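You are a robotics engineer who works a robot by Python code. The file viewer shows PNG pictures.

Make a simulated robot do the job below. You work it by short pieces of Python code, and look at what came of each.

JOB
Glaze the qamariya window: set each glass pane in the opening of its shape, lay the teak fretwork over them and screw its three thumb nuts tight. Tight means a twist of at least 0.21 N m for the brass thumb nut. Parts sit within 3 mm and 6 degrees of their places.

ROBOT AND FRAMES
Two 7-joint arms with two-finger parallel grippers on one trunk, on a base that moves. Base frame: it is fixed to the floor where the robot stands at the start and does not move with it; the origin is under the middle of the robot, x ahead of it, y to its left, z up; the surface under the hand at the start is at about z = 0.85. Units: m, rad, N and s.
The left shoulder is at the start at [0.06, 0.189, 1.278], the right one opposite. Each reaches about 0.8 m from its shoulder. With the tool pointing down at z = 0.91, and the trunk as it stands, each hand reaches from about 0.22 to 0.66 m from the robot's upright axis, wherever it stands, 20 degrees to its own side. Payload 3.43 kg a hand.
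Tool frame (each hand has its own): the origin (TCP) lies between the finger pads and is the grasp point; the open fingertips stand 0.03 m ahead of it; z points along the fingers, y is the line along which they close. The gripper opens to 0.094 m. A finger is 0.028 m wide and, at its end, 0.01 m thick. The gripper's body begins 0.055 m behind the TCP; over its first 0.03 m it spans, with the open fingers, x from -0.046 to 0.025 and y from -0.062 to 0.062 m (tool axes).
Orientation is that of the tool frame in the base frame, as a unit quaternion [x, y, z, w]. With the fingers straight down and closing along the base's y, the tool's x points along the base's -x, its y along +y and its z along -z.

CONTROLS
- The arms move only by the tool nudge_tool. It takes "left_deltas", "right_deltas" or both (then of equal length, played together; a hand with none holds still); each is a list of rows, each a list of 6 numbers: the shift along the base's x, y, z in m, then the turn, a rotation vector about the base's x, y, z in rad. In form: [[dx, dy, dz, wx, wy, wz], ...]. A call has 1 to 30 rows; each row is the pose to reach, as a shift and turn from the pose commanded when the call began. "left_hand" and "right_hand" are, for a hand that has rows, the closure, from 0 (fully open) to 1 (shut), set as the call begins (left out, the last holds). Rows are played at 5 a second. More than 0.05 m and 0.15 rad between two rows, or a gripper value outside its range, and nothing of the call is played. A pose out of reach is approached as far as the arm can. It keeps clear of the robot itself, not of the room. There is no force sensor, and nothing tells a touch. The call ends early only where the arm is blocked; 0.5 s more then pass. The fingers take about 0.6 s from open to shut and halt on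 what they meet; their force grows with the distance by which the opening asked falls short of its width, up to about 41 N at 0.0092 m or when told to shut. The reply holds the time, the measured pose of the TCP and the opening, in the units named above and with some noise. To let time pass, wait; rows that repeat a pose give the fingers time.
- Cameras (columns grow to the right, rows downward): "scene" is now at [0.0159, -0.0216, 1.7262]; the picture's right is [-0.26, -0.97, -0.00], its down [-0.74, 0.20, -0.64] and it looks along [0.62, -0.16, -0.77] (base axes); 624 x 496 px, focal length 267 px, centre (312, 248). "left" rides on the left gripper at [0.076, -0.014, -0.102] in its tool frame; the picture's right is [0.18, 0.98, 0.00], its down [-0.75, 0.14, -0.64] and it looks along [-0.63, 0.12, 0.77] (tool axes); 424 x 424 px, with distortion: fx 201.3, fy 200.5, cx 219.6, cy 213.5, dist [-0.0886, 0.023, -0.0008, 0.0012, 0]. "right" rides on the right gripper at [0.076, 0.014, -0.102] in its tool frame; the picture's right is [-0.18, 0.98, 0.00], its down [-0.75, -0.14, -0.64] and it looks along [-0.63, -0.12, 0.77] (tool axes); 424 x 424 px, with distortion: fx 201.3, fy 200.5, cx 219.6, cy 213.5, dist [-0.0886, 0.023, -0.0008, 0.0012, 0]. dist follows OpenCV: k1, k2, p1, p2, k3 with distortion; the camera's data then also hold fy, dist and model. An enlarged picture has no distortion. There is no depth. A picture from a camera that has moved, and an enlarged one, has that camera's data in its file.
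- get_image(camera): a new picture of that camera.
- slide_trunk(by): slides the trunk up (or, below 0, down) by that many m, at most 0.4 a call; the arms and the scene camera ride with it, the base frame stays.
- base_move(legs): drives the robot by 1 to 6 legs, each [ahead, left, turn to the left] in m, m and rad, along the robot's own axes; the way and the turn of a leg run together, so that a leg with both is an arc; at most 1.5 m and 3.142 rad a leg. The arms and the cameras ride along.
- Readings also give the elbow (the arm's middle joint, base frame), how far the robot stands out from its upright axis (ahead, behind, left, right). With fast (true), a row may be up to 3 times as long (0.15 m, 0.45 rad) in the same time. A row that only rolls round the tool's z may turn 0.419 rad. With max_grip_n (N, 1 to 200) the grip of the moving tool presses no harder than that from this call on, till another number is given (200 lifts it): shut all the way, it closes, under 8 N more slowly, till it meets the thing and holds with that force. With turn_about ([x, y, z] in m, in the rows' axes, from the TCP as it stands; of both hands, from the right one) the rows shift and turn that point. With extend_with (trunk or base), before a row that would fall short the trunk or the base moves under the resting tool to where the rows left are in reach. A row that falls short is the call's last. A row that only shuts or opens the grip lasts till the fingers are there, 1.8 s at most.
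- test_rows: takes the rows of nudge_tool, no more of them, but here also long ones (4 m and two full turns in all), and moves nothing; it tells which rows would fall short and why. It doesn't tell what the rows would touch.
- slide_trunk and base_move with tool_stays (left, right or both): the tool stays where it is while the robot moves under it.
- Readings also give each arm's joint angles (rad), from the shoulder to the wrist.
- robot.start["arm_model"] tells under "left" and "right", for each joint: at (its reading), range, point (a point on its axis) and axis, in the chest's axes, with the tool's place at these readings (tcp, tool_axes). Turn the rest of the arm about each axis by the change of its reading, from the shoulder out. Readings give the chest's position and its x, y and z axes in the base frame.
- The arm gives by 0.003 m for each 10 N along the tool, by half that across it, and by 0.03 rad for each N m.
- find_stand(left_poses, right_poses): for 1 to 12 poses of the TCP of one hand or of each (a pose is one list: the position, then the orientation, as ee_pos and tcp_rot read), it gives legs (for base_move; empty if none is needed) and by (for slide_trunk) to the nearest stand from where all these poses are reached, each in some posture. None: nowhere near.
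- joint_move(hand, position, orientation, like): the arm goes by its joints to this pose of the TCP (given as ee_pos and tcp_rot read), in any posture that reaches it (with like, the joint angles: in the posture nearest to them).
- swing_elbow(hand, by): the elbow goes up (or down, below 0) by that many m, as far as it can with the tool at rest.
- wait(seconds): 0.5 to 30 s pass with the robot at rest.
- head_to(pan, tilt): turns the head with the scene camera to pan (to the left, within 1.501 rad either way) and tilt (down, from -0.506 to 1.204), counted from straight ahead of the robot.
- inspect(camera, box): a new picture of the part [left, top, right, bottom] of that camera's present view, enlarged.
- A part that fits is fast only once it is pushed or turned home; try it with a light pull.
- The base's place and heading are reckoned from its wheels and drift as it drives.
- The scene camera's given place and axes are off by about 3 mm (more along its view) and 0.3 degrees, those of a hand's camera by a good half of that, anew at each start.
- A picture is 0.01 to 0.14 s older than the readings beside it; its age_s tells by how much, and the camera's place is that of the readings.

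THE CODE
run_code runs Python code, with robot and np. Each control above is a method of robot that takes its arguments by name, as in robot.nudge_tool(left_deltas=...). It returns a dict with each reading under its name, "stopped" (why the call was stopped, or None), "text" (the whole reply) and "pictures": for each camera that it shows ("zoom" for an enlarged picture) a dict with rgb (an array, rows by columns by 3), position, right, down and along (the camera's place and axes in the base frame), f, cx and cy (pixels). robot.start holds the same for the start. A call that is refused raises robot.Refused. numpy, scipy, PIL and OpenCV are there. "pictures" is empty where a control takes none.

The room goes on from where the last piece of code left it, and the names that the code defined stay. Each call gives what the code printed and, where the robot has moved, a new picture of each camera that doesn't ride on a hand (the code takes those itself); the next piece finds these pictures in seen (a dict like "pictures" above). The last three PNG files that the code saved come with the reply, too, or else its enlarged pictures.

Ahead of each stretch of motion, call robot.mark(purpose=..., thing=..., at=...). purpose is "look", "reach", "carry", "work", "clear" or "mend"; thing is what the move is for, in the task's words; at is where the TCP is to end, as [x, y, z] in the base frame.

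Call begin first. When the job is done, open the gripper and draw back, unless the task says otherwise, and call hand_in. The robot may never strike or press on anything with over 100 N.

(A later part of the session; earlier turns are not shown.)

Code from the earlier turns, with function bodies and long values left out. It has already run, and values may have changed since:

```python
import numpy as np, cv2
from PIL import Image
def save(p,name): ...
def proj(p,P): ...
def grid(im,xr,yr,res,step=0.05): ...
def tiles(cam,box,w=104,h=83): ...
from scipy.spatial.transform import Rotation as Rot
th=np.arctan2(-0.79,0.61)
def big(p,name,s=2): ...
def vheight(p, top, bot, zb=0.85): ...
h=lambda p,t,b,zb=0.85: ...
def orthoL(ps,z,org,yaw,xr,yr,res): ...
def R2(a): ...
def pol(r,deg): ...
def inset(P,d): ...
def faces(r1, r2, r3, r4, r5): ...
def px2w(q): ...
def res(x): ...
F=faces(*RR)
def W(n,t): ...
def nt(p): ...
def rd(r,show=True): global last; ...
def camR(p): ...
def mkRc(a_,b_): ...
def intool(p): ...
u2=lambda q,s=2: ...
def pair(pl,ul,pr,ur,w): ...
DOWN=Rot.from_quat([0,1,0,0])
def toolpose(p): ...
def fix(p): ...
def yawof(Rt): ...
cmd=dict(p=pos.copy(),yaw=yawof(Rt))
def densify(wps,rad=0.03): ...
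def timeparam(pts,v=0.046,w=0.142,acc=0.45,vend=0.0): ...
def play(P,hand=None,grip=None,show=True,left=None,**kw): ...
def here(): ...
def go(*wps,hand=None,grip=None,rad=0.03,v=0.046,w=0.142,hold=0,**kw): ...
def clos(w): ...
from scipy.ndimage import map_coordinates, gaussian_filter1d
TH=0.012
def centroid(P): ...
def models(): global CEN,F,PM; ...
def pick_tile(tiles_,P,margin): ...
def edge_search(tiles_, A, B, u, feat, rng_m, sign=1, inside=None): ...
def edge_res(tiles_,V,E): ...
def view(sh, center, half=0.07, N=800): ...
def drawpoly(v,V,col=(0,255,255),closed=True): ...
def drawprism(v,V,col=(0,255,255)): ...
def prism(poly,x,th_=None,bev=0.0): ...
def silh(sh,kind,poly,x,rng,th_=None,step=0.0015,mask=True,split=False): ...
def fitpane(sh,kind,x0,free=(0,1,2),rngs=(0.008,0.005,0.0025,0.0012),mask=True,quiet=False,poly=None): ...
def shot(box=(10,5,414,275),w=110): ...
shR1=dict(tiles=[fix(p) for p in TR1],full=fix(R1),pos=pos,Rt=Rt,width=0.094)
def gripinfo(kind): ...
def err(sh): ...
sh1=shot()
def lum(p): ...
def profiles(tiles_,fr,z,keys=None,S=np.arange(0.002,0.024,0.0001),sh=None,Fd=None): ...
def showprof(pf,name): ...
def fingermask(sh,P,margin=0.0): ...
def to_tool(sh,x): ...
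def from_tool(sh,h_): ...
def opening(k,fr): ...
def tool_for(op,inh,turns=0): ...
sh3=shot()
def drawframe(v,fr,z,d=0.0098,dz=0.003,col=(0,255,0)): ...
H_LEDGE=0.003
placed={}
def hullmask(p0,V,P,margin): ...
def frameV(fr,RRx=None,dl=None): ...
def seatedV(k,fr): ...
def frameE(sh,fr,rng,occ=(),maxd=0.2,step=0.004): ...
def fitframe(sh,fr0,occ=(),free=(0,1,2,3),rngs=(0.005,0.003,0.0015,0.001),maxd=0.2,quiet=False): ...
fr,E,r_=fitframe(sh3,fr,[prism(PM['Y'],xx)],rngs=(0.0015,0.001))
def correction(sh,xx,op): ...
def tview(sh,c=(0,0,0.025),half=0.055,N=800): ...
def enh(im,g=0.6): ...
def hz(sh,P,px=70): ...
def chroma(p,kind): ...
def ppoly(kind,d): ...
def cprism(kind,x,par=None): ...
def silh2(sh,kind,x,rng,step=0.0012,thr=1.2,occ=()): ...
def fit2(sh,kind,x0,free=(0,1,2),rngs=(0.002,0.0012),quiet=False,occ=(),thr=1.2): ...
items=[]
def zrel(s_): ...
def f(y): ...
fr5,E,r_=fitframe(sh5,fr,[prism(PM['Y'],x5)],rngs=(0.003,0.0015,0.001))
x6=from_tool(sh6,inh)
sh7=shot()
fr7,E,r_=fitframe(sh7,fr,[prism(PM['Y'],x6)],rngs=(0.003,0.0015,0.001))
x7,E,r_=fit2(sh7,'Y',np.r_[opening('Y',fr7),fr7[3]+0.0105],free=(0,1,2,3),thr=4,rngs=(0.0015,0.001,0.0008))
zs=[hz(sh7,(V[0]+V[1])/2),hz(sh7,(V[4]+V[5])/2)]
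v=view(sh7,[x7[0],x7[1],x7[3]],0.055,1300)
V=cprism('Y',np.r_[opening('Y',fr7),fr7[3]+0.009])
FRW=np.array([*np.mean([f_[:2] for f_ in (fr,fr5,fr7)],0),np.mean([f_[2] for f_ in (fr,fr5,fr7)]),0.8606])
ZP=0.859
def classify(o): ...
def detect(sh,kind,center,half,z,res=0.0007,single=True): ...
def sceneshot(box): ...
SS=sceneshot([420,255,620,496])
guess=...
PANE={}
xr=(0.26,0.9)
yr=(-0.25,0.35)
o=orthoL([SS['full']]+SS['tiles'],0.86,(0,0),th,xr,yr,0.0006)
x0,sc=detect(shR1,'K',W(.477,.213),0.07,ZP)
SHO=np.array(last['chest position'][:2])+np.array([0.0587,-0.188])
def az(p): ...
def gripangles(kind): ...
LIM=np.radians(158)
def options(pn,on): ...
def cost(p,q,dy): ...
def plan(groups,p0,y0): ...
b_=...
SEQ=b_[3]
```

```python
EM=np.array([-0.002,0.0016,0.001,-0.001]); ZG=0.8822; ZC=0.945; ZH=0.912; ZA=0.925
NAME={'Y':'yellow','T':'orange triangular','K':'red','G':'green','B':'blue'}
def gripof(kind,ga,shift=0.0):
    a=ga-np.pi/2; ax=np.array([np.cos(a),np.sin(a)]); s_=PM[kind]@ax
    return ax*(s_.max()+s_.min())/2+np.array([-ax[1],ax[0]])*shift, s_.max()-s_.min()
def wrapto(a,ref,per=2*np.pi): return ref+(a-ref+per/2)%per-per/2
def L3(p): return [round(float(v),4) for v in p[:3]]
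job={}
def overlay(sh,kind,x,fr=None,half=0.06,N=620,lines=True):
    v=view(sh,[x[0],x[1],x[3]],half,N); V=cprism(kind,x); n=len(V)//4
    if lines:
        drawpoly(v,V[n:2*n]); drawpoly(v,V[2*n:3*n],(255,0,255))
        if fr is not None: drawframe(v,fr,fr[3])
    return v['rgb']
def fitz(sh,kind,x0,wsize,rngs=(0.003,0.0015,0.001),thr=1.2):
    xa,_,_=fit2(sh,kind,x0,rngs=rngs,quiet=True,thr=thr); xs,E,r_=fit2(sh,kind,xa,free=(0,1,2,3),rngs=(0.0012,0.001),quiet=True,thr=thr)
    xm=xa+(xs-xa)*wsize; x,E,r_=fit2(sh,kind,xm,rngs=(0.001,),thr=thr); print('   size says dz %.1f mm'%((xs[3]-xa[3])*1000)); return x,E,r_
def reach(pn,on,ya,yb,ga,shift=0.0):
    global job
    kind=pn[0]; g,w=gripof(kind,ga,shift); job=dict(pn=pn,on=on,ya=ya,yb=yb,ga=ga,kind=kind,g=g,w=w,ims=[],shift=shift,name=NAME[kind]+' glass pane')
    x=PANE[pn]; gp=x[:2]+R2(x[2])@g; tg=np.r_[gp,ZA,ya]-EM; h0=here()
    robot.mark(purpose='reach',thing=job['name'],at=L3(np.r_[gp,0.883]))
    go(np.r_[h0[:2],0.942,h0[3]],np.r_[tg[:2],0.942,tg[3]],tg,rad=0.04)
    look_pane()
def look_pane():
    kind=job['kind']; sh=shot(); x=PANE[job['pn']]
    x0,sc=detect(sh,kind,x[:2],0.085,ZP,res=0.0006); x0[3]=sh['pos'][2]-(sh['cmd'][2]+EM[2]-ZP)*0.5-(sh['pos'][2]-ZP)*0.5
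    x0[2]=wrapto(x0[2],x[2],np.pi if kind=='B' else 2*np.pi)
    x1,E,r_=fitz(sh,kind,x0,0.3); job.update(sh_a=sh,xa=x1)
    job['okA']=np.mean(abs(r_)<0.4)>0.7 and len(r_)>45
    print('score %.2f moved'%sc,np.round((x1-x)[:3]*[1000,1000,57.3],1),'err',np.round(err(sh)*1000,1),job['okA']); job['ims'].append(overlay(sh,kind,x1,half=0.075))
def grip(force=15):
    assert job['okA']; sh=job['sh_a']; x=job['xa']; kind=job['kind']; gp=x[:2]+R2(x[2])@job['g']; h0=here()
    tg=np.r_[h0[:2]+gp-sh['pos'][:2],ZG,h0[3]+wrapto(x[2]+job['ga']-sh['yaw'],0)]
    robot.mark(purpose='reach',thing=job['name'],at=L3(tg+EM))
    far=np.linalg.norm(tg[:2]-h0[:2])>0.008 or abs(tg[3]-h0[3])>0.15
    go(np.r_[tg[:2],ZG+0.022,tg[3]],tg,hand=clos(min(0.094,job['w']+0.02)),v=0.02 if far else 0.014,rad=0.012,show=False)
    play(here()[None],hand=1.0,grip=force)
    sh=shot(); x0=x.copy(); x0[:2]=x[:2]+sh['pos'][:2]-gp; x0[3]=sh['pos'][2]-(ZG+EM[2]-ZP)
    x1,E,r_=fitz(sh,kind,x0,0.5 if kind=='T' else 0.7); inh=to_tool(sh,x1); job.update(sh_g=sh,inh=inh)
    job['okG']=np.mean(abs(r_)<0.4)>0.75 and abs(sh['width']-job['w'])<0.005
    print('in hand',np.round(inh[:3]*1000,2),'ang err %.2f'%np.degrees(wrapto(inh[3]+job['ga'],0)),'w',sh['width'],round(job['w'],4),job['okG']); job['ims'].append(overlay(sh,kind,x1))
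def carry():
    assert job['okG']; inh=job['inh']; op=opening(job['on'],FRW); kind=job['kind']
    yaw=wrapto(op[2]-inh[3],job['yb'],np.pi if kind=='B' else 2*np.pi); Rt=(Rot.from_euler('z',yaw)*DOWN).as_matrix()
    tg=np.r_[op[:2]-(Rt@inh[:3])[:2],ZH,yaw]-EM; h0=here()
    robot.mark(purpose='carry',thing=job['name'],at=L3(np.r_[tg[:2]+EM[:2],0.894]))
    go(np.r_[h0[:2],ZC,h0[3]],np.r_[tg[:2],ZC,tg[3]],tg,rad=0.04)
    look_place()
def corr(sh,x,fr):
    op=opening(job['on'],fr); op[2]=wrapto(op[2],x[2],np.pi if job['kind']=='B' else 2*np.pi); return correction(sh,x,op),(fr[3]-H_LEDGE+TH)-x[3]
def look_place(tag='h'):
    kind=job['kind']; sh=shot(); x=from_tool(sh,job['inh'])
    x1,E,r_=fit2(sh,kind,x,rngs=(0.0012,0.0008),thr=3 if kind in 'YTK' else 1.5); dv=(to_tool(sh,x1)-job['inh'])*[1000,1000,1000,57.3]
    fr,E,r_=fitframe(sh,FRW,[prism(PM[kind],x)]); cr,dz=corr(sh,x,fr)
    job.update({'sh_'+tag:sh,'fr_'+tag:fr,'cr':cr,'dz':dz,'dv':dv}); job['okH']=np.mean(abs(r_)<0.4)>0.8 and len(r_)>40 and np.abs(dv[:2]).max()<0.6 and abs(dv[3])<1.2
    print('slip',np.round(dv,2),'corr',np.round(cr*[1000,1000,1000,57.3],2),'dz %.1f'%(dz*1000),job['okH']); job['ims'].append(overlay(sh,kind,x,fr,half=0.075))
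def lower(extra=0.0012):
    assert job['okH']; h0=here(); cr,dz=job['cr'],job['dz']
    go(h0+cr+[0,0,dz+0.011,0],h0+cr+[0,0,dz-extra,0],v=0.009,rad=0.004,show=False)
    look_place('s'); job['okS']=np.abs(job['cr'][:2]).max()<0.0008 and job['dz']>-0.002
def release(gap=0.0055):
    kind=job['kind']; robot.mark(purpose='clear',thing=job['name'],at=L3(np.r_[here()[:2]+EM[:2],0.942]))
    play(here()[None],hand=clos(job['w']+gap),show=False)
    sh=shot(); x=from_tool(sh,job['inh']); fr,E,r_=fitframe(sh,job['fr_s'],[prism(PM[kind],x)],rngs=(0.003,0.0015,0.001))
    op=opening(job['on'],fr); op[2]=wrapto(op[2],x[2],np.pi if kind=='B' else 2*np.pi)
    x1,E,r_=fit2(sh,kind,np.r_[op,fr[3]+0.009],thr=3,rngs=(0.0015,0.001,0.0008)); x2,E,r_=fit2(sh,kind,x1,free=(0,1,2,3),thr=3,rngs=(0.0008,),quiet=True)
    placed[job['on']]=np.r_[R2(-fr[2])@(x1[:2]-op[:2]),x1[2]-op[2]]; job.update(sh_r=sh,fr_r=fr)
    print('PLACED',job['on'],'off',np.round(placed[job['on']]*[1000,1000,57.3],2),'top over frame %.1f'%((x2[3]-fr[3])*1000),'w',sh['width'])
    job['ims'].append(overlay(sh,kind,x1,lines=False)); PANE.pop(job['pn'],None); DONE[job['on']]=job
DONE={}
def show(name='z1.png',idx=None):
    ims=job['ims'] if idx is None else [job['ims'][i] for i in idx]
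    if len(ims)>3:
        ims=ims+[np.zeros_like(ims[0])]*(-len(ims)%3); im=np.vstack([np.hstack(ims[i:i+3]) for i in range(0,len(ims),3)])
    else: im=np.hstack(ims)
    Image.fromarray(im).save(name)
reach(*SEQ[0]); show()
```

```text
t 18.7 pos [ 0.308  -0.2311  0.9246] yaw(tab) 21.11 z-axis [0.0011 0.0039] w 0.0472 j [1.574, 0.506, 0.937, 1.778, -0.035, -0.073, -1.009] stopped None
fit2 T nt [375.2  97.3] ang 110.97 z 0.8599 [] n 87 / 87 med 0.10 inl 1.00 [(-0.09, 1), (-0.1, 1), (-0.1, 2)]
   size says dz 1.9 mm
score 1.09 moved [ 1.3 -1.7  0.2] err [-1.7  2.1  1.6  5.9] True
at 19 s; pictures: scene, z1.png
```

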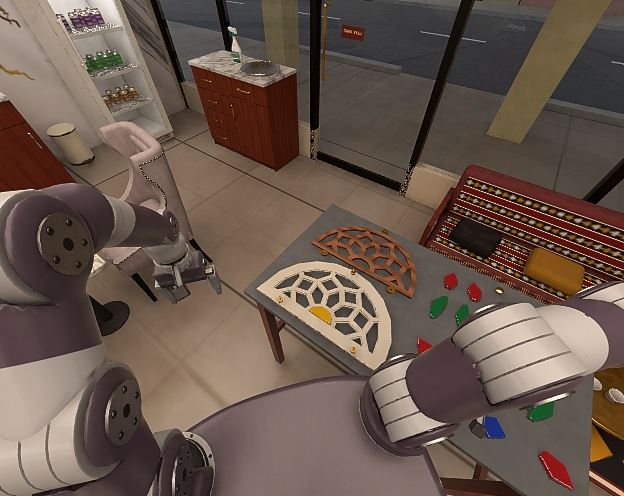

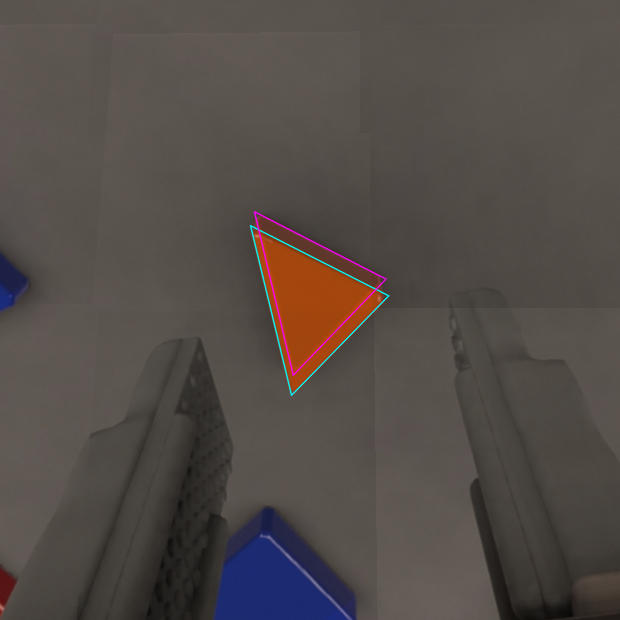

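```python
grip(); carry(); show()
```

```text
t 23.0 pos [ 0.3096 -0.2333  0.8818] yaw(tab) 20.75 z-axis [-0.0052  0.0036] w 0.0269 j [1.56, 0.654, 0.969, 1.641, 0.026, -0.122, -1.051] stopped None
fit2 T nt [374.4  98.2] ang 111.24 z 0.8583 [] n 78 / 78 med 0.08 inl 1.00 [(-0.07, 1), (-0.09, 1), (-0.08, 2)]
   size says dz 1.6 mm
in hand [ 0.95 -4.42 23.41] ang err 0.48 w 0.0269 0.0287 True
t 27.8 pos [0.7767 0.1334 0.9118] yaw(tab) -89.39 z-axis [-0.0025  0.0012] w 0.0268 j [-0.248, 1.108, 0.36, 1.108, 0.0, 0.565, 2.71] stopped None
fit2 T nt [364.9 695.7] ang 0.84 z 0.8892 [] n 75 / 75 med 0.07 inl 1.00 [(-0.05, 1), (-0.07, 1), (-0.07, 2)]
frame nt [347.8 545.5] ang 1.01 z 0.8589 [] n 100 / 125 med|r| 0.18 mean 0.08 inl 0.75
slip [-0.23  0.02  0.   -0.09] corr [-2.68  1.15  0.    0.08] dz -21.3 False
at 28 s; pictures: scene, z1.png
```

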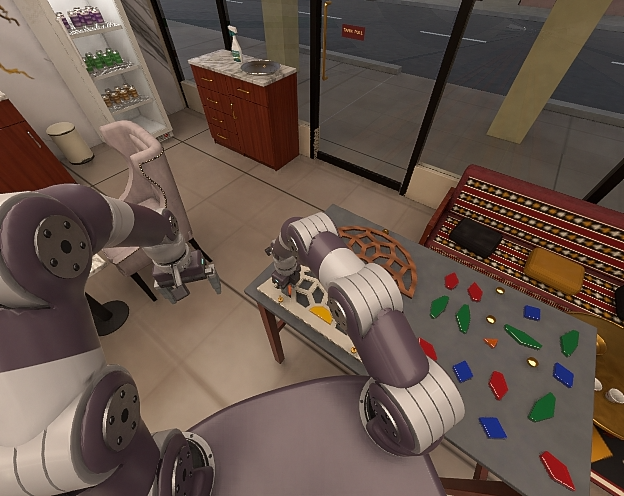

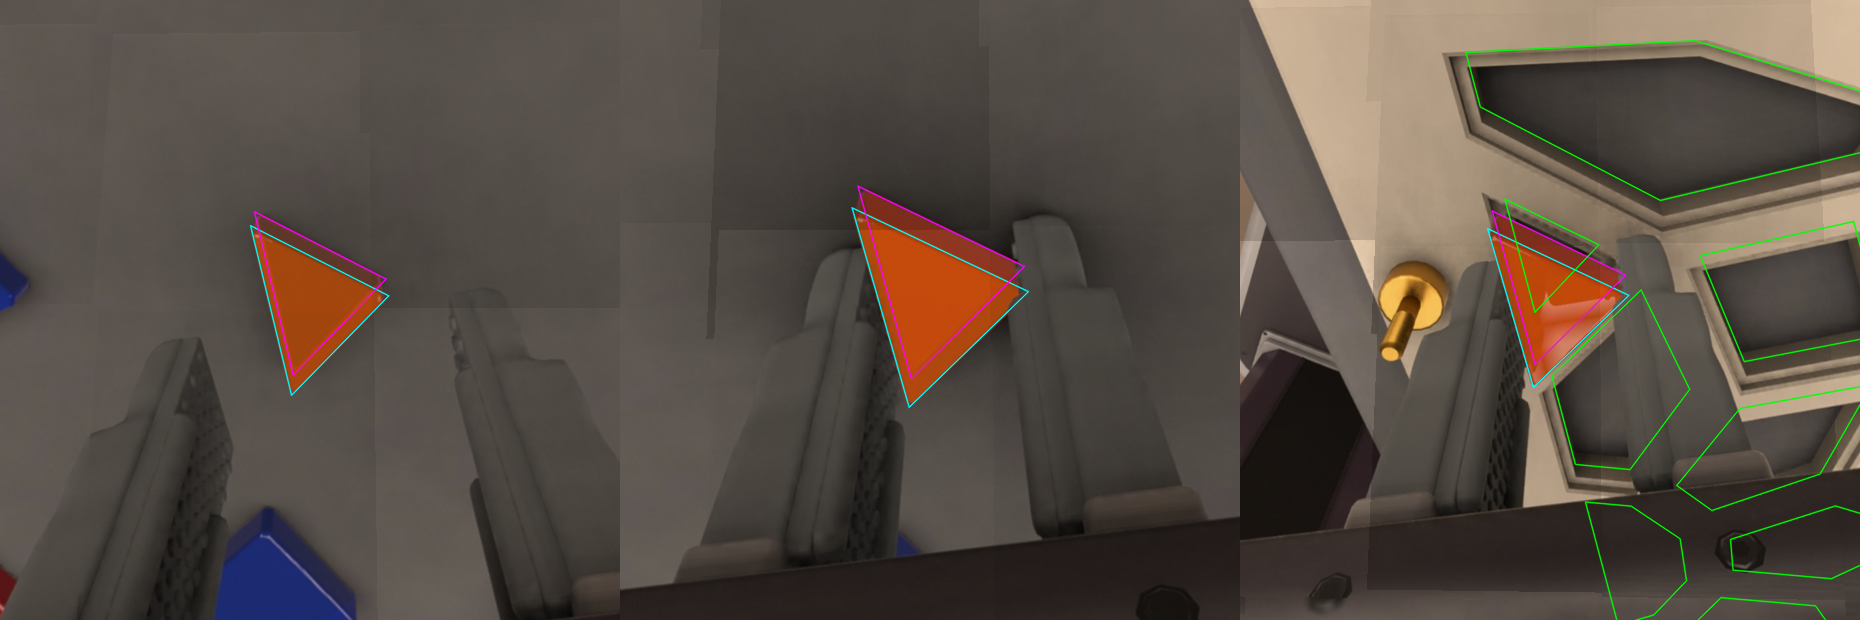

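```python
def frame_samples(sh,fr,occ,maxd,step,margin=0.0025):
    V=frameV(fr); A_=[];B_=[];u=[];N=[];i0=0; cam=sh['tiles'][0]['position']
    for k,P in F.items():
        n=len(P)
        if k not in placed:
            for a in range(n):
                A,B=V[i0+a],V[i0+(a+1)%n]; L_=np.linalg.norm(B-A); e=(B-A)/L_; nn=np.array([-e[1],e[0],0])
                for s_ in np.arange(0.004,L_-0.0039,step):
                    Q=A+e*s_
                    if (cam-Q)@nn/(cam[2]-Q[2])>-0.7 and np.linalg.norm((cam-Q)[:2])<maxd: u.append(Q);N.append(nn)
        i0+=n
    P,N=np.array(u),np.array(N); m=fingermask(sh,P,0.002) if 'pos' in sh else np.zeros(len(P),bool)
    for O in list(occ)+[seatedV(k,fr) for k in placed]: m|=hullmask(sh['tiles'][0],O,P,margin)
    return P[~m],N[~m]
def coarse(sh,fr0,occ,maxd=0.2,rng=0.007):
    P,N=frame_samples(sh,fr0,occ,maxd,0.003); ti=pick_tile(sh['tiles'],P,12); P,N,ti=P[ti>=0],N[ti>=0],ti[ti>=0]
    S=np.arange(-0.016,0.016,0.0001); G=np.zeros((len(P),len(S))); ker=np.r_[np.ones(16),-np.ones(16)]/16; cam=sh['tiles'][0]['position']
    for j in range(len(P)):
        p=sh['tiles'][ti[j]]; uv,_=proj(p,P[j]+S[:,None]*N[j]); pr=map_coordinates(lum(p),[uv[:,1],uv[:,0]],order=1,mode='nearest')
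        G[j]=np.clip(np.convolve(np.pad(pr,16,mode='edge'),ker[::-1],'same')[16:-16],-0.3,1.0)
    sl=((cam-P)*N).sum(1)/(cam[2]-P[:,2]); best=(-9,)
    g=np.arange(-rng,rng+1e-6,0.0004); DX,DY=[a.ravel() for a in np.meshgrid(g,g)]; c0=P.mean(0); rot=(-(P[:,1]-c0[1])*N[:,0]+(P[:,0]-c0[0])*N[:,1])
    for dz in np.arange(-0.003,0.0031,0.001):
        for da in (-0.008,0,0.008):
            s_=DX[:,None]*N[:,0]+DY[:,None]*N[:,1]-dz*sl+da*rot; idx=np.clip(np.round((s_-S[0])/0.0001).astype(int),0,len(S)-1)
            sc=G[np.arange(len(P)),idx].mean(1); i=np.argmax(sc)
            if sc[i]>best[0]: best=(sc[i],DX[i],DY[i],dz,da)
    x=np.array(fr0,float); x[:2]=c0[:2]+R2(best[4])@(x[:2]-c0[:2])+best[1:3]; x[2]+=best[4]; x[3]+=best[3]; return x
def findframe(sh,fr0,occ,**kw):
    return fitframe(sh,coarse(sh,fr0,occ,**kw),occ,rngs=(0.0012,0.001,0.0008))
def look_place(tag='h',sh=None):
    kind=job['kind']; sh=shot() if sh is None else sh; x=from_tool(sh,job['inh'])
    x1,E,r_=fit2(sh,kind,x,rngs=(0.0012,0.0008),thr=3 if kind in 'YTK' else 1.5); dv=(to_tool(sh,x1)-job['inh'])*[1000,1000,1000,57.3]
    fr,E,r_=findframe(sh,FRW,[prism(PM[kind],x)]); cr,dz=corr(sh,x,fr)
    job.update({'sh_'+tag:sh,'fr_'+tag:fr,'cr':cr,'dz':dz,'dv':dv}); job['okH']=np.mean(abs(r_)<0.4)>0.85 and len(r_)>40 and np.abs(dv[:2]).max()<0.6 and abs(dv[3])<1.2
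    print('slip',np.round(dv,2),'corr',np.round(cr*[1000,1000,1000,57.3],2),'dz %.1f'%(dz*1000),job['okH']); job['ims'].append(overlay(sh,kind,x,fr,half=0.075))
job['ims'].pop(); look_place(sh=job['sh_h']); print(err(job['sh_h'])*1000,job['sh_h']['Rt'][:,2])
save(dict(rgb=overlay(job['sh_h'],'T',from_tool(job['sh_h'],job['inh']),job['fr_h'],0.1,1100)),'z1.png')
```

```text
fit2 T nt [364.9 695.7] ang 0.84 z 0.8892 [] n 75 / 75 med 0.07 inl 1.00 [(-0.05, 1), (-0.07, 1), (-0.07, 2)]
frame nt [347.4 542.6] ang 0.86 z 0.8625 [] n 116 / 116 med|r| 0.03 mean -0.02 inl 1.00
slip [-0.23  0.02  0.   -0.09] corr [-5.   -0.64  0.   -0.07] dz -17.7 True
[-1.72408654 -2.26757814  1.59780024 -0.80031888] [-0.0019399  -0.00180176 -0.9999965 ]
at 28 s; pictures: z1.png
```

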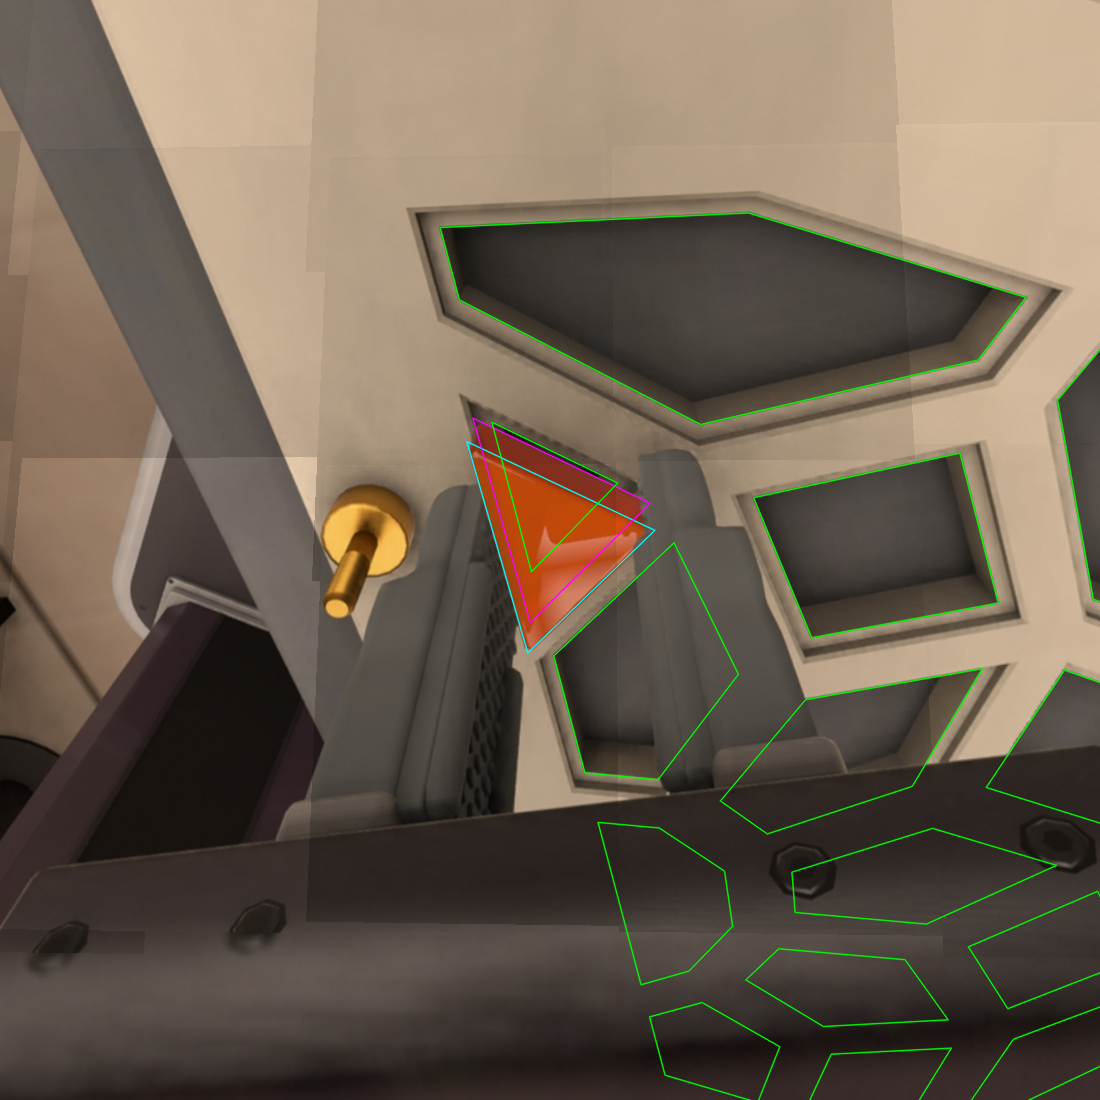

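```python
CAL=[(sh3['cmd'][3],fr[:2]-err(sh3)[:2]),(sh7['cmd'][3],fr7[:2]-err(sh7)[:2]),(job['sh_h']['cmd'][3],job['fr_h'][:2]-err(job['sh_h'])[:2])]
OFF=np.zeros(2); FRC=FRW[:2]-EM[:2]
def recal():
    global OFF,FRC
    A=np.vstack([np.c_[np.eye(2),R2(y)] for y,_ in CAL]); b=np.concatenate([p for _,p in CAL]); s_=np.linalg.lstsq(A,b,rcond=None)[0]; FRC,OFF=s_[:2],s_[2:]
    print('cal',np.round(nt(FRC)*1000,1),np.round(OFF*1000,1),'res',np.round(np.abs(A@s_-b).max()*1000,1))
recal()
def frguess(sh): return np.r_[FRC+R2(sh['cmd'][3])@OFF+err(sh)[:2],FRW[2]+err(sh)[3]*0.3,FRW[3]+(err(sh)[2]-0.001)*0.6]
def look_place(tag='h',sh=None):
    kind=job['kind']; sh=shot() if sh is None else sh; x=from_tool(sh,job['inh'])
    x1,E,r_=fit2(sh,kind,x,rngs=(0.0012,0.0008),thr=3 if kind in 'YTK' else 1.5); dv=(to_tool(sh,x1)-job['inh'])*[1000,1000,1000,57.3]
    fr,E,r_=findframe(sh,frguess(sh),[prism(PM[kind],x)]); cr,dz=corr(sh,x,fr)
    job.update({'sh_'+tag:sh,'fr_'+tag:fr,'cr':cr,'dz':dz,'dv':dv}); job['okH']=np.mean(abs(r_)<0.4)>0.85 and len(r_)>40 and np.abs(dv[:2]).max()<0.6 and abs(dv[3])<1.2
    print('slip',np.round(dv,2),'corr',np.round(cr*[1000,1000,1000,57.3],2),'dz %.1f'%(dz*1000),job['okH']); job['ims'].append(overlay(sh,kind,x,fr,half=0.075))
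def carry():
    assert job['okG']; inh=job['inh']; kind=job['kind']; op=opening(job['on'],np.r_[FRC+R2(job['yb'])@OFF,FRW[2]])
    yaw=wrapto(op[2]-inh[3],job['yb'],np.pi if kind=='B' else 2*np.pi); Rt=(Rot.from_euler('z',yaw)*DOWN).as_matrix()
    tg=np.r_[op[:2]-(Rt@inh[:3])[:2],ZH-EM[2],yaw]; h0=here()
    robot.mark(purpose='carry',thing=job['name'],at=L3(np.r_[tg[:2]+EM[:2],0.894]))
    go(np.r_[h0[:2],ZC,h0[3]],np.r_[tg[:2],ZC,tg[3]],tg,rad=0.04)
    look_place()
    if job['okH']: CAL.append((job['sh_h']['cmd'][3],job['fr_h'][:2]-err(job['sh_h'])[:2])); recal()
lower(); print(job['okS']); show(idx=[-2,-1])
```

```text
cal [348.1 547.2] [ 1.9 -1.4] res 0.7
fit2 T nt [360.7 693.8] ang 0.89 z 0.8725 [] n 74 / 74 med 0.06 inl 1.00 [(-0.05, 1), (-0.06, 1), (-0.06, 2)]
frame nt [346.4 543.5] ang 0.88 z 0.8613 [] n 107 / 107 med|r| 0.04 mean -0.03 inl 1.00
slip [-0.26  0.01  0.   -0.05] corr [-0.86 -1.49  0.   -0.06] dz -2.2 True
False
at 29 s; pictures: scene, z1.png
```

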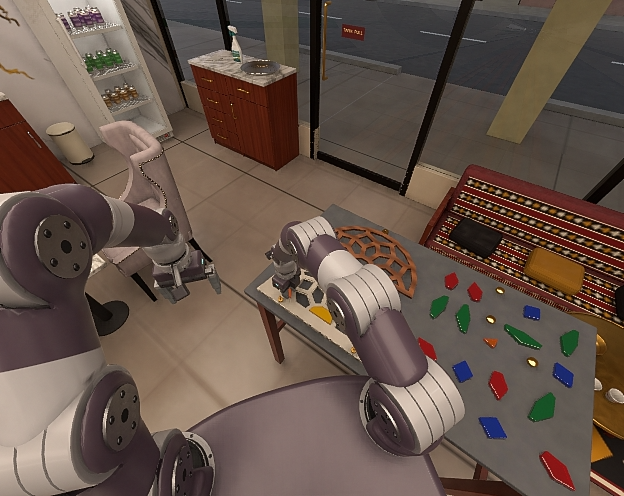

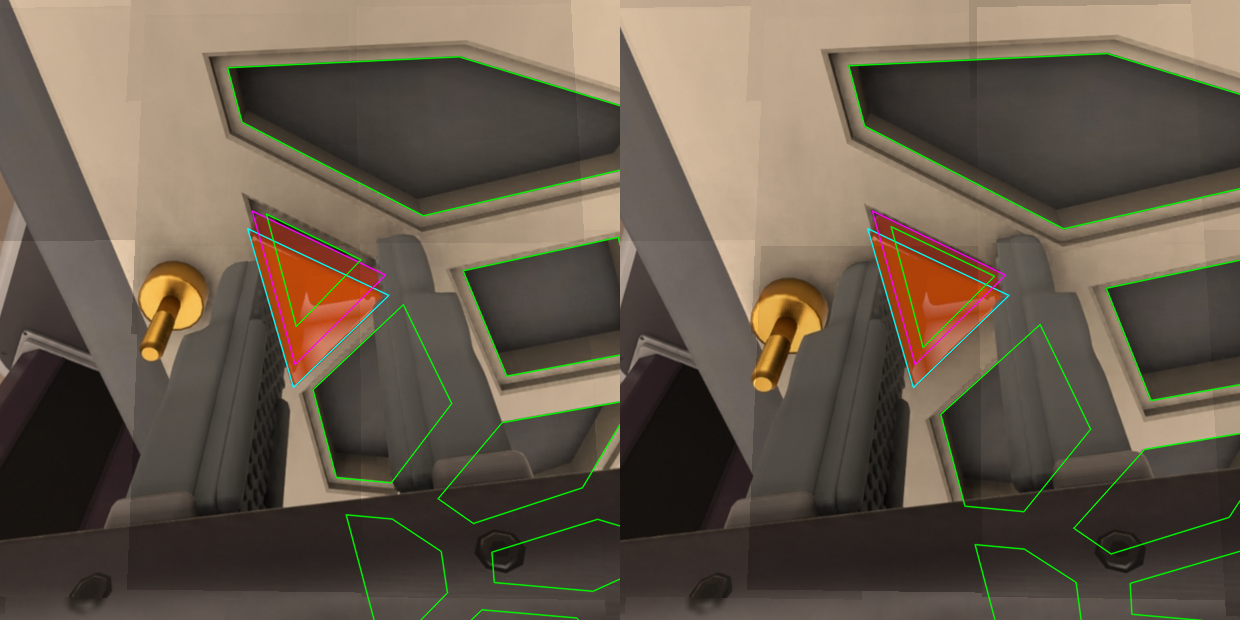

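```python
print(np.round(err(job['sh_h'])*1000,1),np.round(err(job['sh_s'])*1000,1),last['right_joint angles'],last['right_ee_pos'],last['clock'])
def trim(extra=0.0,up=0.0):
    h0=here(); cr=job['cr']
    play(np.array([h0+cr+[0,0,up,0],h0+cr+[0,0,-extra,0],h0+cr+[0,0,-extra,0]]))
    look_place('s'); job['okS']=np.abs(job['cr'][:2]).max()<0.0008 and job['dz']>-0.002
trim(0.0005,0.001); print(job['okS']); show(idx=[-2,-1])
```

```text
[-1.7 -2.3  1.6 -0.8] [-0.8  0.5  3.8  0.6] [-0.253, 1.145, 0.365, 1.089, -0.002, 0.541, 2.716] [0.7732, 0.1356, 0.8966] 29.0
t 29.7 pos [0.7731 0.1356 0.8966] yaw(tab) -89.39 z-axis [0. 0.] w 0.0268 j [-0.251, 1.143, 0.367, 1.091, 0.002, 0.538, 2.712] stopped None
fit2 T nt [360.6 693.7] ang 0.90 z 0.8725 [] n 74 / 74 med 0.05 inl 1.00 [(-0.05, 1), (-0.06, 1), (-0.05, 2)]
frame nt [346.4 543.4] ang 0.87 z 0.8613 [] n 107 / 107 med|r| 0.04 mean -0.04 inl 1.00
slip [-0.25  0.01  0.   -0.05] corr [-0.85 -1.49  0.   -0.08] dz -2.3 True
False
at 30 s; pictures: scene, z1.png
```

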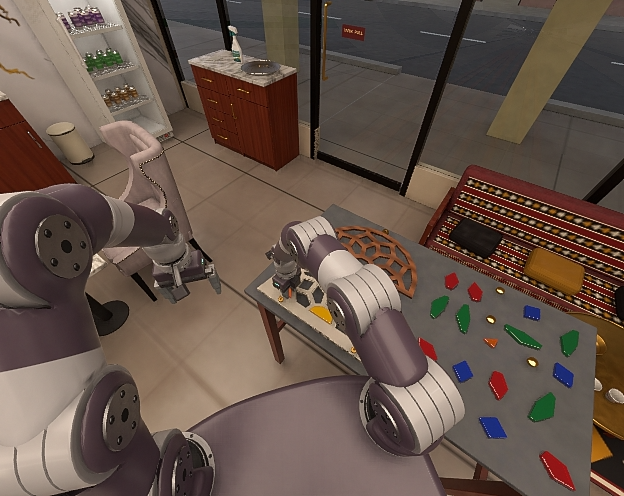

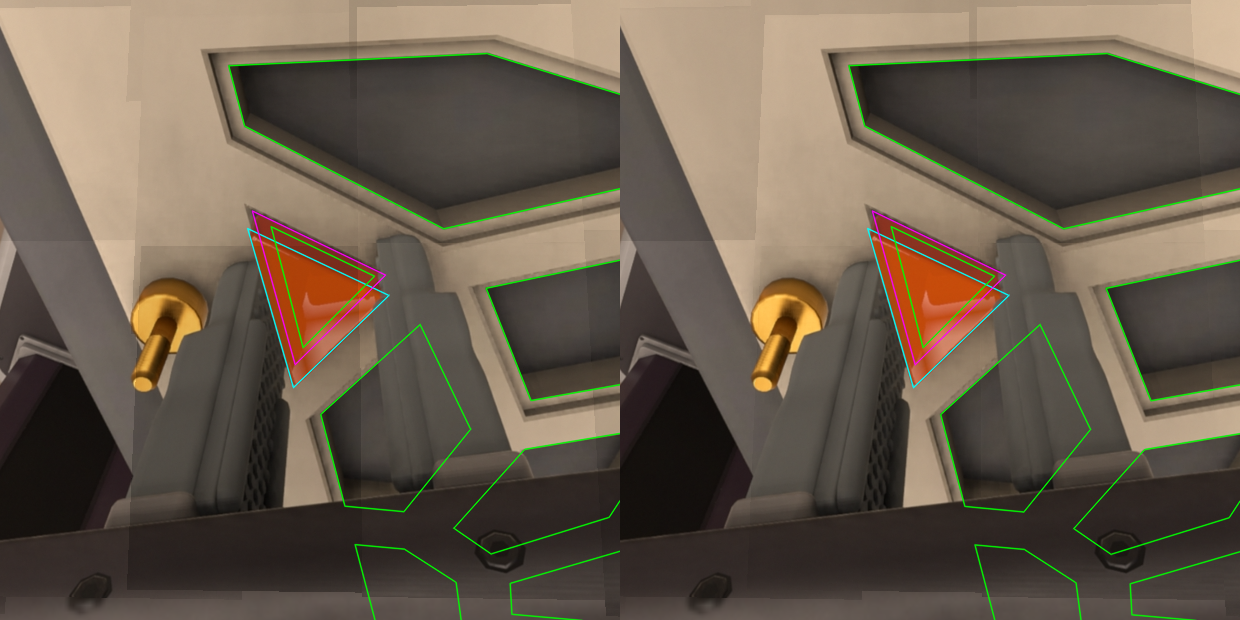

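```python
shc=job['sh_s']
def tipviews(s_):
    w=s_['width']/2; out=[]
    for sg in (-1,1):
        v=view(s_,s_['pos']+s_['Rt']@np.array([0.004,sg*w,0.03]),0.016,450)
        for zz,col in ((0.03,(0,255,255)),(0.0347,(255,0,0))):
            drawpoly(v,s_['pos']+np.array([[0.0136,sg*w,zz],[-0.0136,sg*w,zz]])@s_['Rt'].T,col,False)
        out.append(v['rgb'])
    return np.vstack([enh(o_,0.8) for o_ in out])
save(dict(rgb=np.hstack([tipviews(s_) for s_ in (shR1,sh1,sh7,shc)])),'z1.png')
zs=[hz(shc,shc['pos']+shc['Rt']@np.array([0.0,-0.018,0.03]),70),hz(shc,shc['pos']+shc['Rt']@np.array([0.0,0.008,0.03]),70)]
big(np.hstack([zs[0]['rgb'],zs[1]['rgb']]),'z2.png',2.2)
```

```text
at 30 s; pictures: z1.png, z2.png
```

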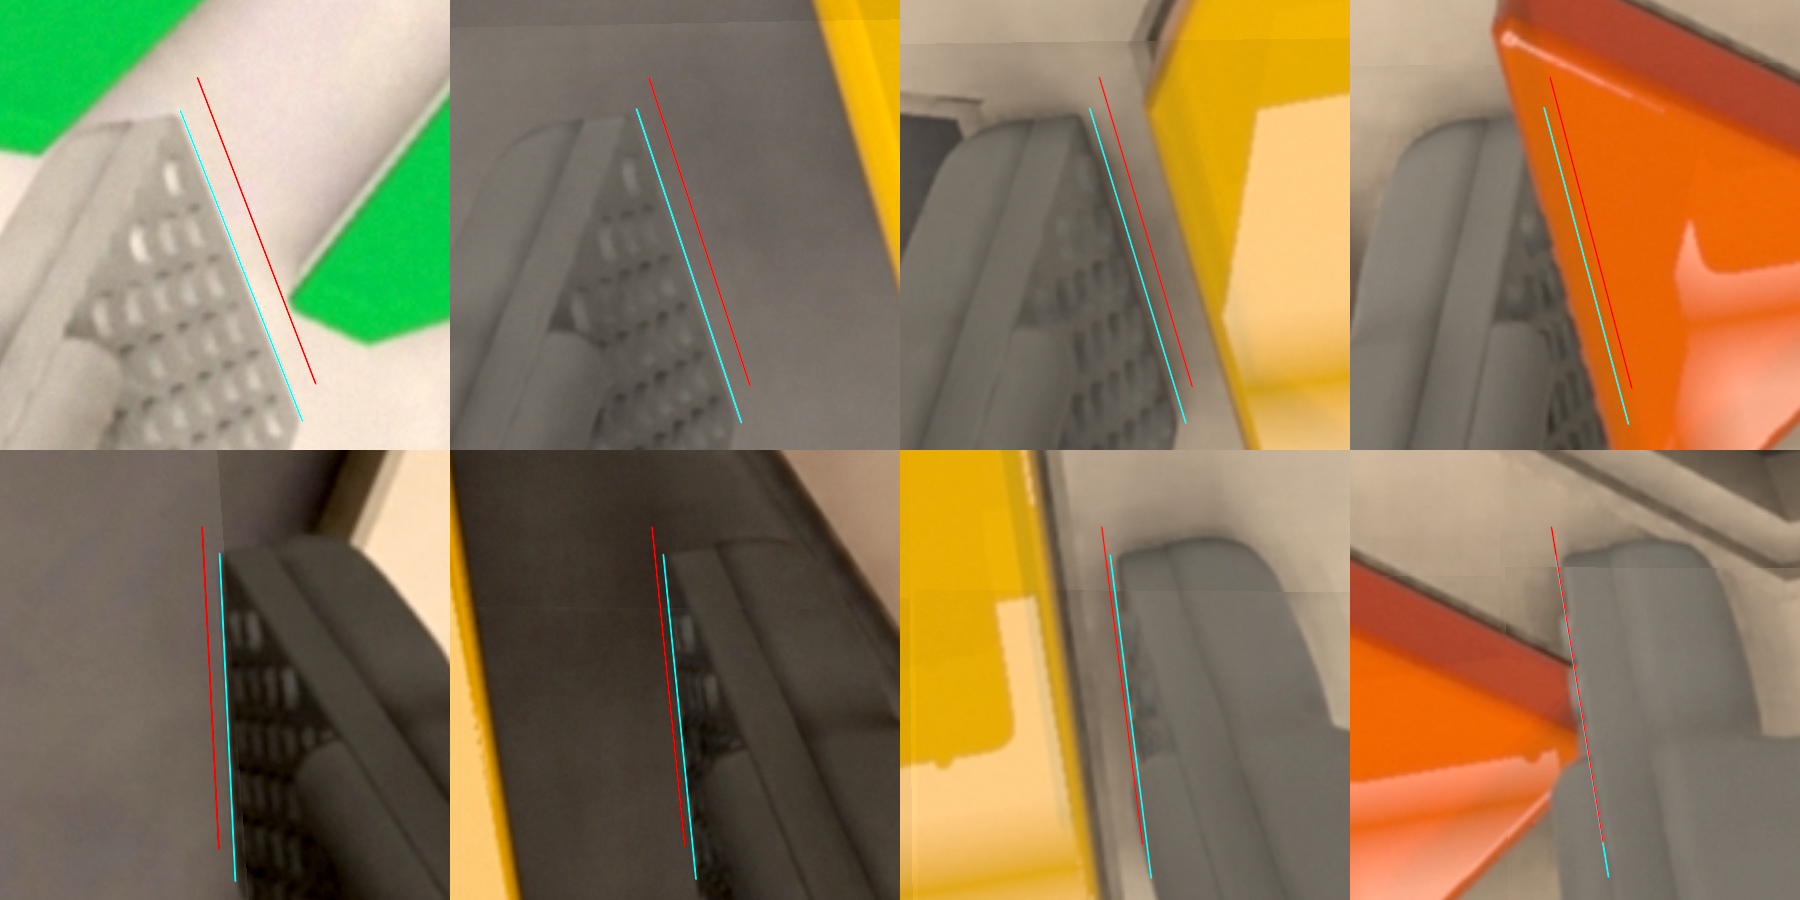

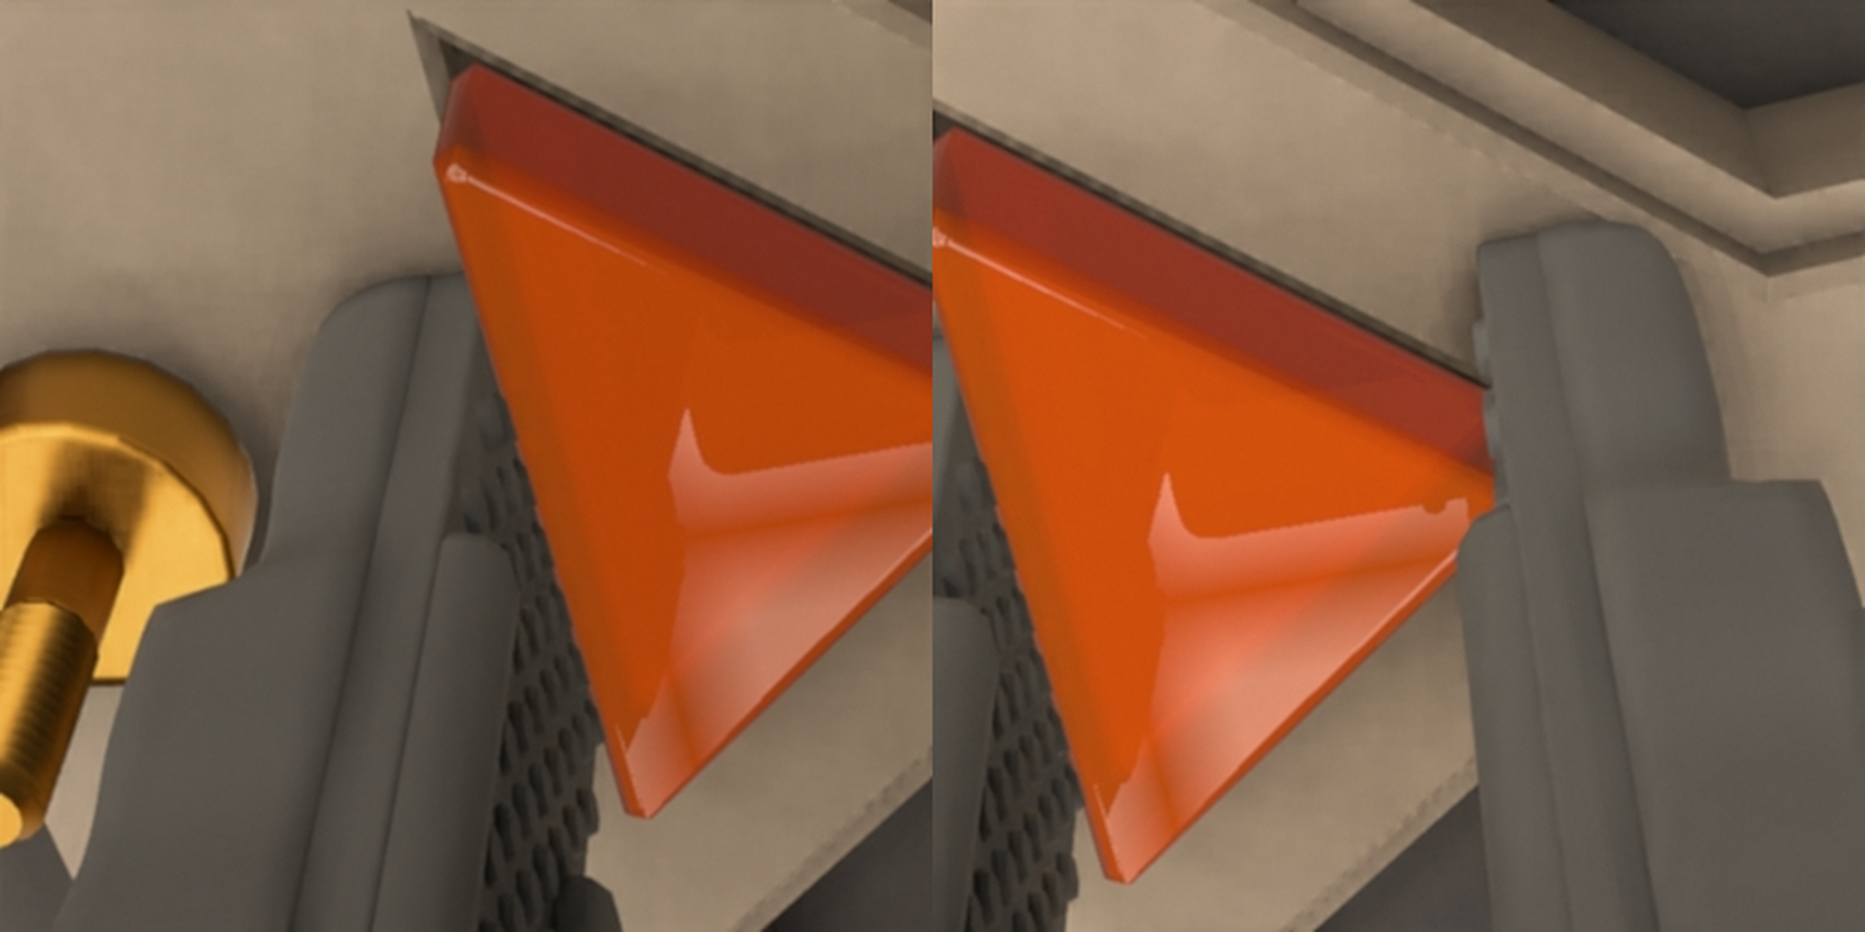

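```python
robot.mark(purpose='mend',thing=job['name'],at=L3(here()+[0,0,0.005,0]))
h0=here(); back=-0.4*np.array([-0.00086,-0.00149,0,0])
play(np.array([h0+back+[0,0,0.003,0],h0+back+[0,0,0.005,0],h0+back+[0,0,0.005,0]]))
look_place('s'); print(job['sh_s']['pos'][2]-job['fr_s'][3],np.round(err(job['sh_s'])*1000,1))
```

```text
t 30.4 pos [0.7727 0.1353 0.8966] yaw(tab) -89.39 z-axis [-0.0019 -0.0007] w 0.0268 j [-0.253, 1.136, 0.37, 1.098, -0.002, 0.534, 2.716] stopped None
fit2 T nt [360.7 693.2] ang 0.90 z 0.8725 [] n 75 / 75 med 0.06 inl 1.00 [(-0.05, 1), (-0.07, 1), (-0.06, 2)]
frame nt [346.4 543.4] ang 0.87 z 0.8613 [] n 107 / 107 med|r| 0.04 mean -0.03 inl 1.00
slip [-0.25  0.02  0.   -0.06] corr [-0.46 -1.19  0.   -0.09] dz -2.3 True
0.03465969897353738 [-0.8  1.1 -0.7  1.9]
at 30 s; pictures: scene, 381_zoom.png, 382_zoom.png, 383_zoom.png
```

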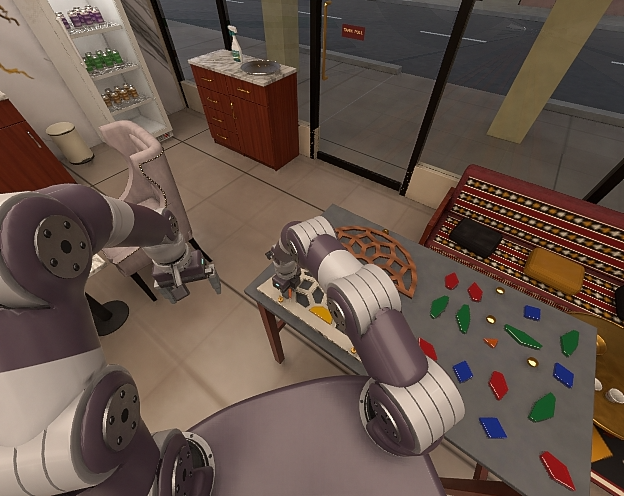

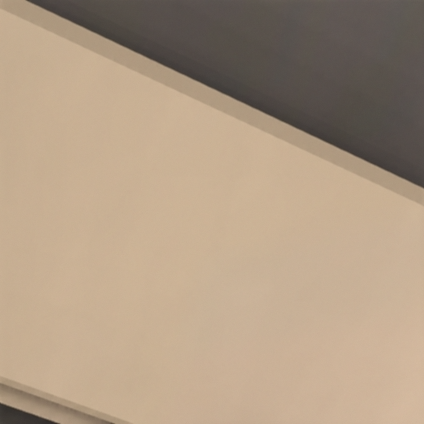

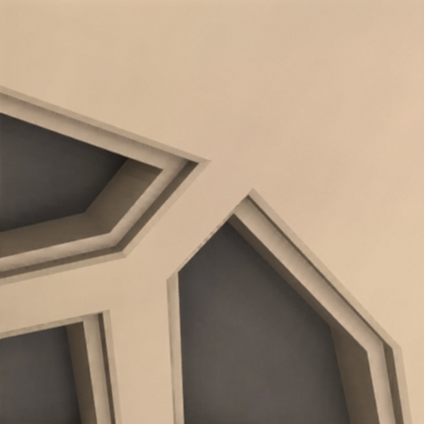

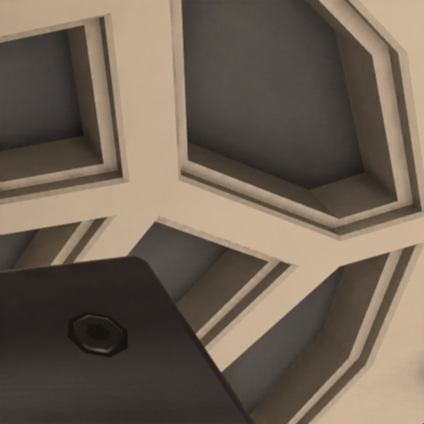

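```python
rd(robot.wait(seconds=0.5))
look_place('s'); print(job['sh_s']['pos'][2]-job['fr_s'][3],np.round(err(job['sh_s'])*1000,1)); show(idx=[-1])
```

```text
t 30.9 pos [0.771  0.1337 0.8959] yaw(tab) -89.39 z-axis [ 0.0007 -0.0019] w 0.0268 j [-0.253, 1.136, 0.37, 1.098, -0.002, 0.534, 2.716] stopped None
fit2 T nt [361.2 693.1] ang 1.01 z 0.8730 [] n 75 / 75 med 0.06 inl 1.00 [(-0.05, 1), (-0.08, 1), (-0.07, 2)]
frame nt [347.2 543.6] ang 0.98 z 0.8618 [] n 107 / 107 med|r| 0.04 mean -0.03 inl 1.00
slip [-0.25  0.03  0.   -0.07] corr [-0.17 -1.02  0.   -0.1 ] dz -2.2 True
0.03460059547198113 [-0.6  0.6 -0.2  4.1]
at 31 s; pictures: scene, z1.png
```

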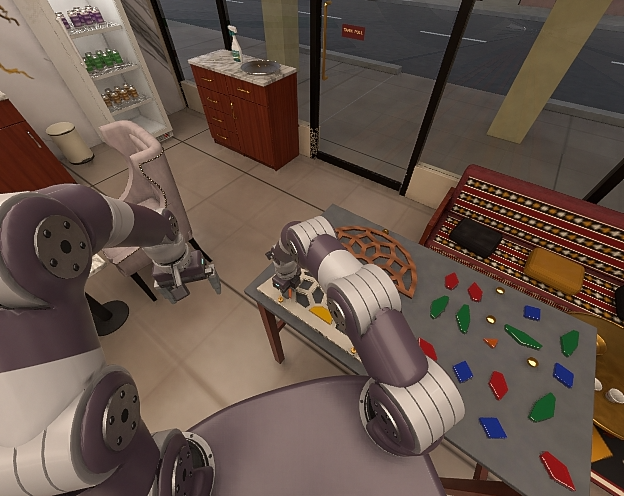

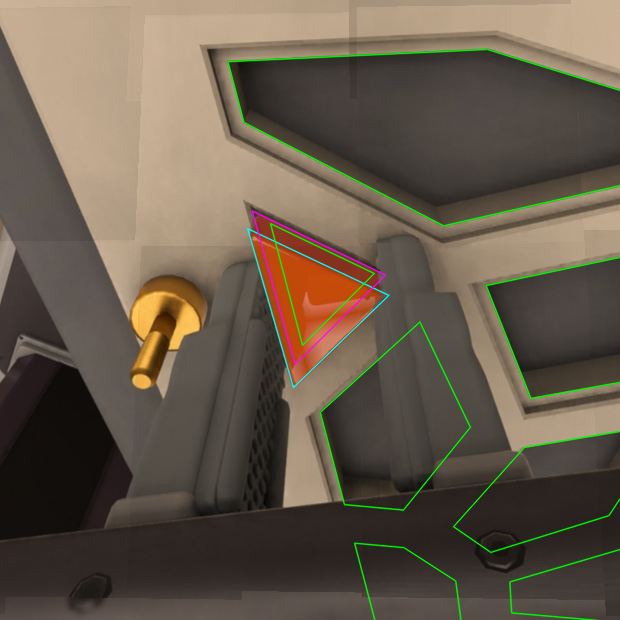

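```python
def release(gap=0.0055):
    kind=job['kind']; robot.mark(purpose='clear',thing=job['name'],at=L3(np.r_[here()[:2]+EM[:2],0.945]))
    play(here()[None],hand=clos(job['sh_s']['width']+gap),show=False)
    check_placed()
def check_placed():
    kind=job['kind']
    sh=shot(); x=from_tool(sh,job['inh']); fr,E,r_=findframe(sh,frguess(sh),[prism(PM[kind],x)])
    op=opening(job['on'],fr); op[2]=wrapto(op[2],x[2],np.pi if kind=='B' else 2*np.pi)
    x1,E,r_=fit2(sh,kind,np.r_[op,fr[3]+0.009],thr=3,rngs=(0.0015,0.001,0.0008)); x2,E,r_=fit2(sh,kind,x1,free=(0,1,2,3),thr=3,rngs=(0.0008,),quiet=True)
    placed[job['on']]=np.r_[R2(-fr[2])@(x1[:2]-op[:2]),x1[2]-op[2]]; job.update(sh_r=sh,fr_r=fr)
    print('PLACED',job['on'],'off',np.round(placed[job['on']]*[1000,1000,57.3],2),'top over frame %.1f'%((x2[3]-fr[3])*1000),'w',sh['width'],'tool over frame %.1f'%((sh['pos'][2]-fr[3])*1000))
    job['ims'].append(overlay(sh,kind,x1,lines=False,half=0.04 if kind in 'TB' else 0.062)); PANE.pop(job['pn'],None); DONE[job['on']]=job
release(0.008); show(idx=[-1])
```

```text
frame nt [346.1 543.4] ang 0.73 z 0.8615 [] n 107 / 107 med|r| 0.04 mean -0.03 inl 1.00
fit2 T nt [360.9 692.8] ang 0.76 z 0.8705 [] n 87 / 87 med 0.10 inl 1.00 [(-0.1, 1), (-0.12, 1), (-0.1, 2)]
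PLACED T2 off [-0.49  0.46  0.03] top over frame 10.1 w 0.0347 tool over frame 34.5
at 32 s; pictures: scene, z1.png
```

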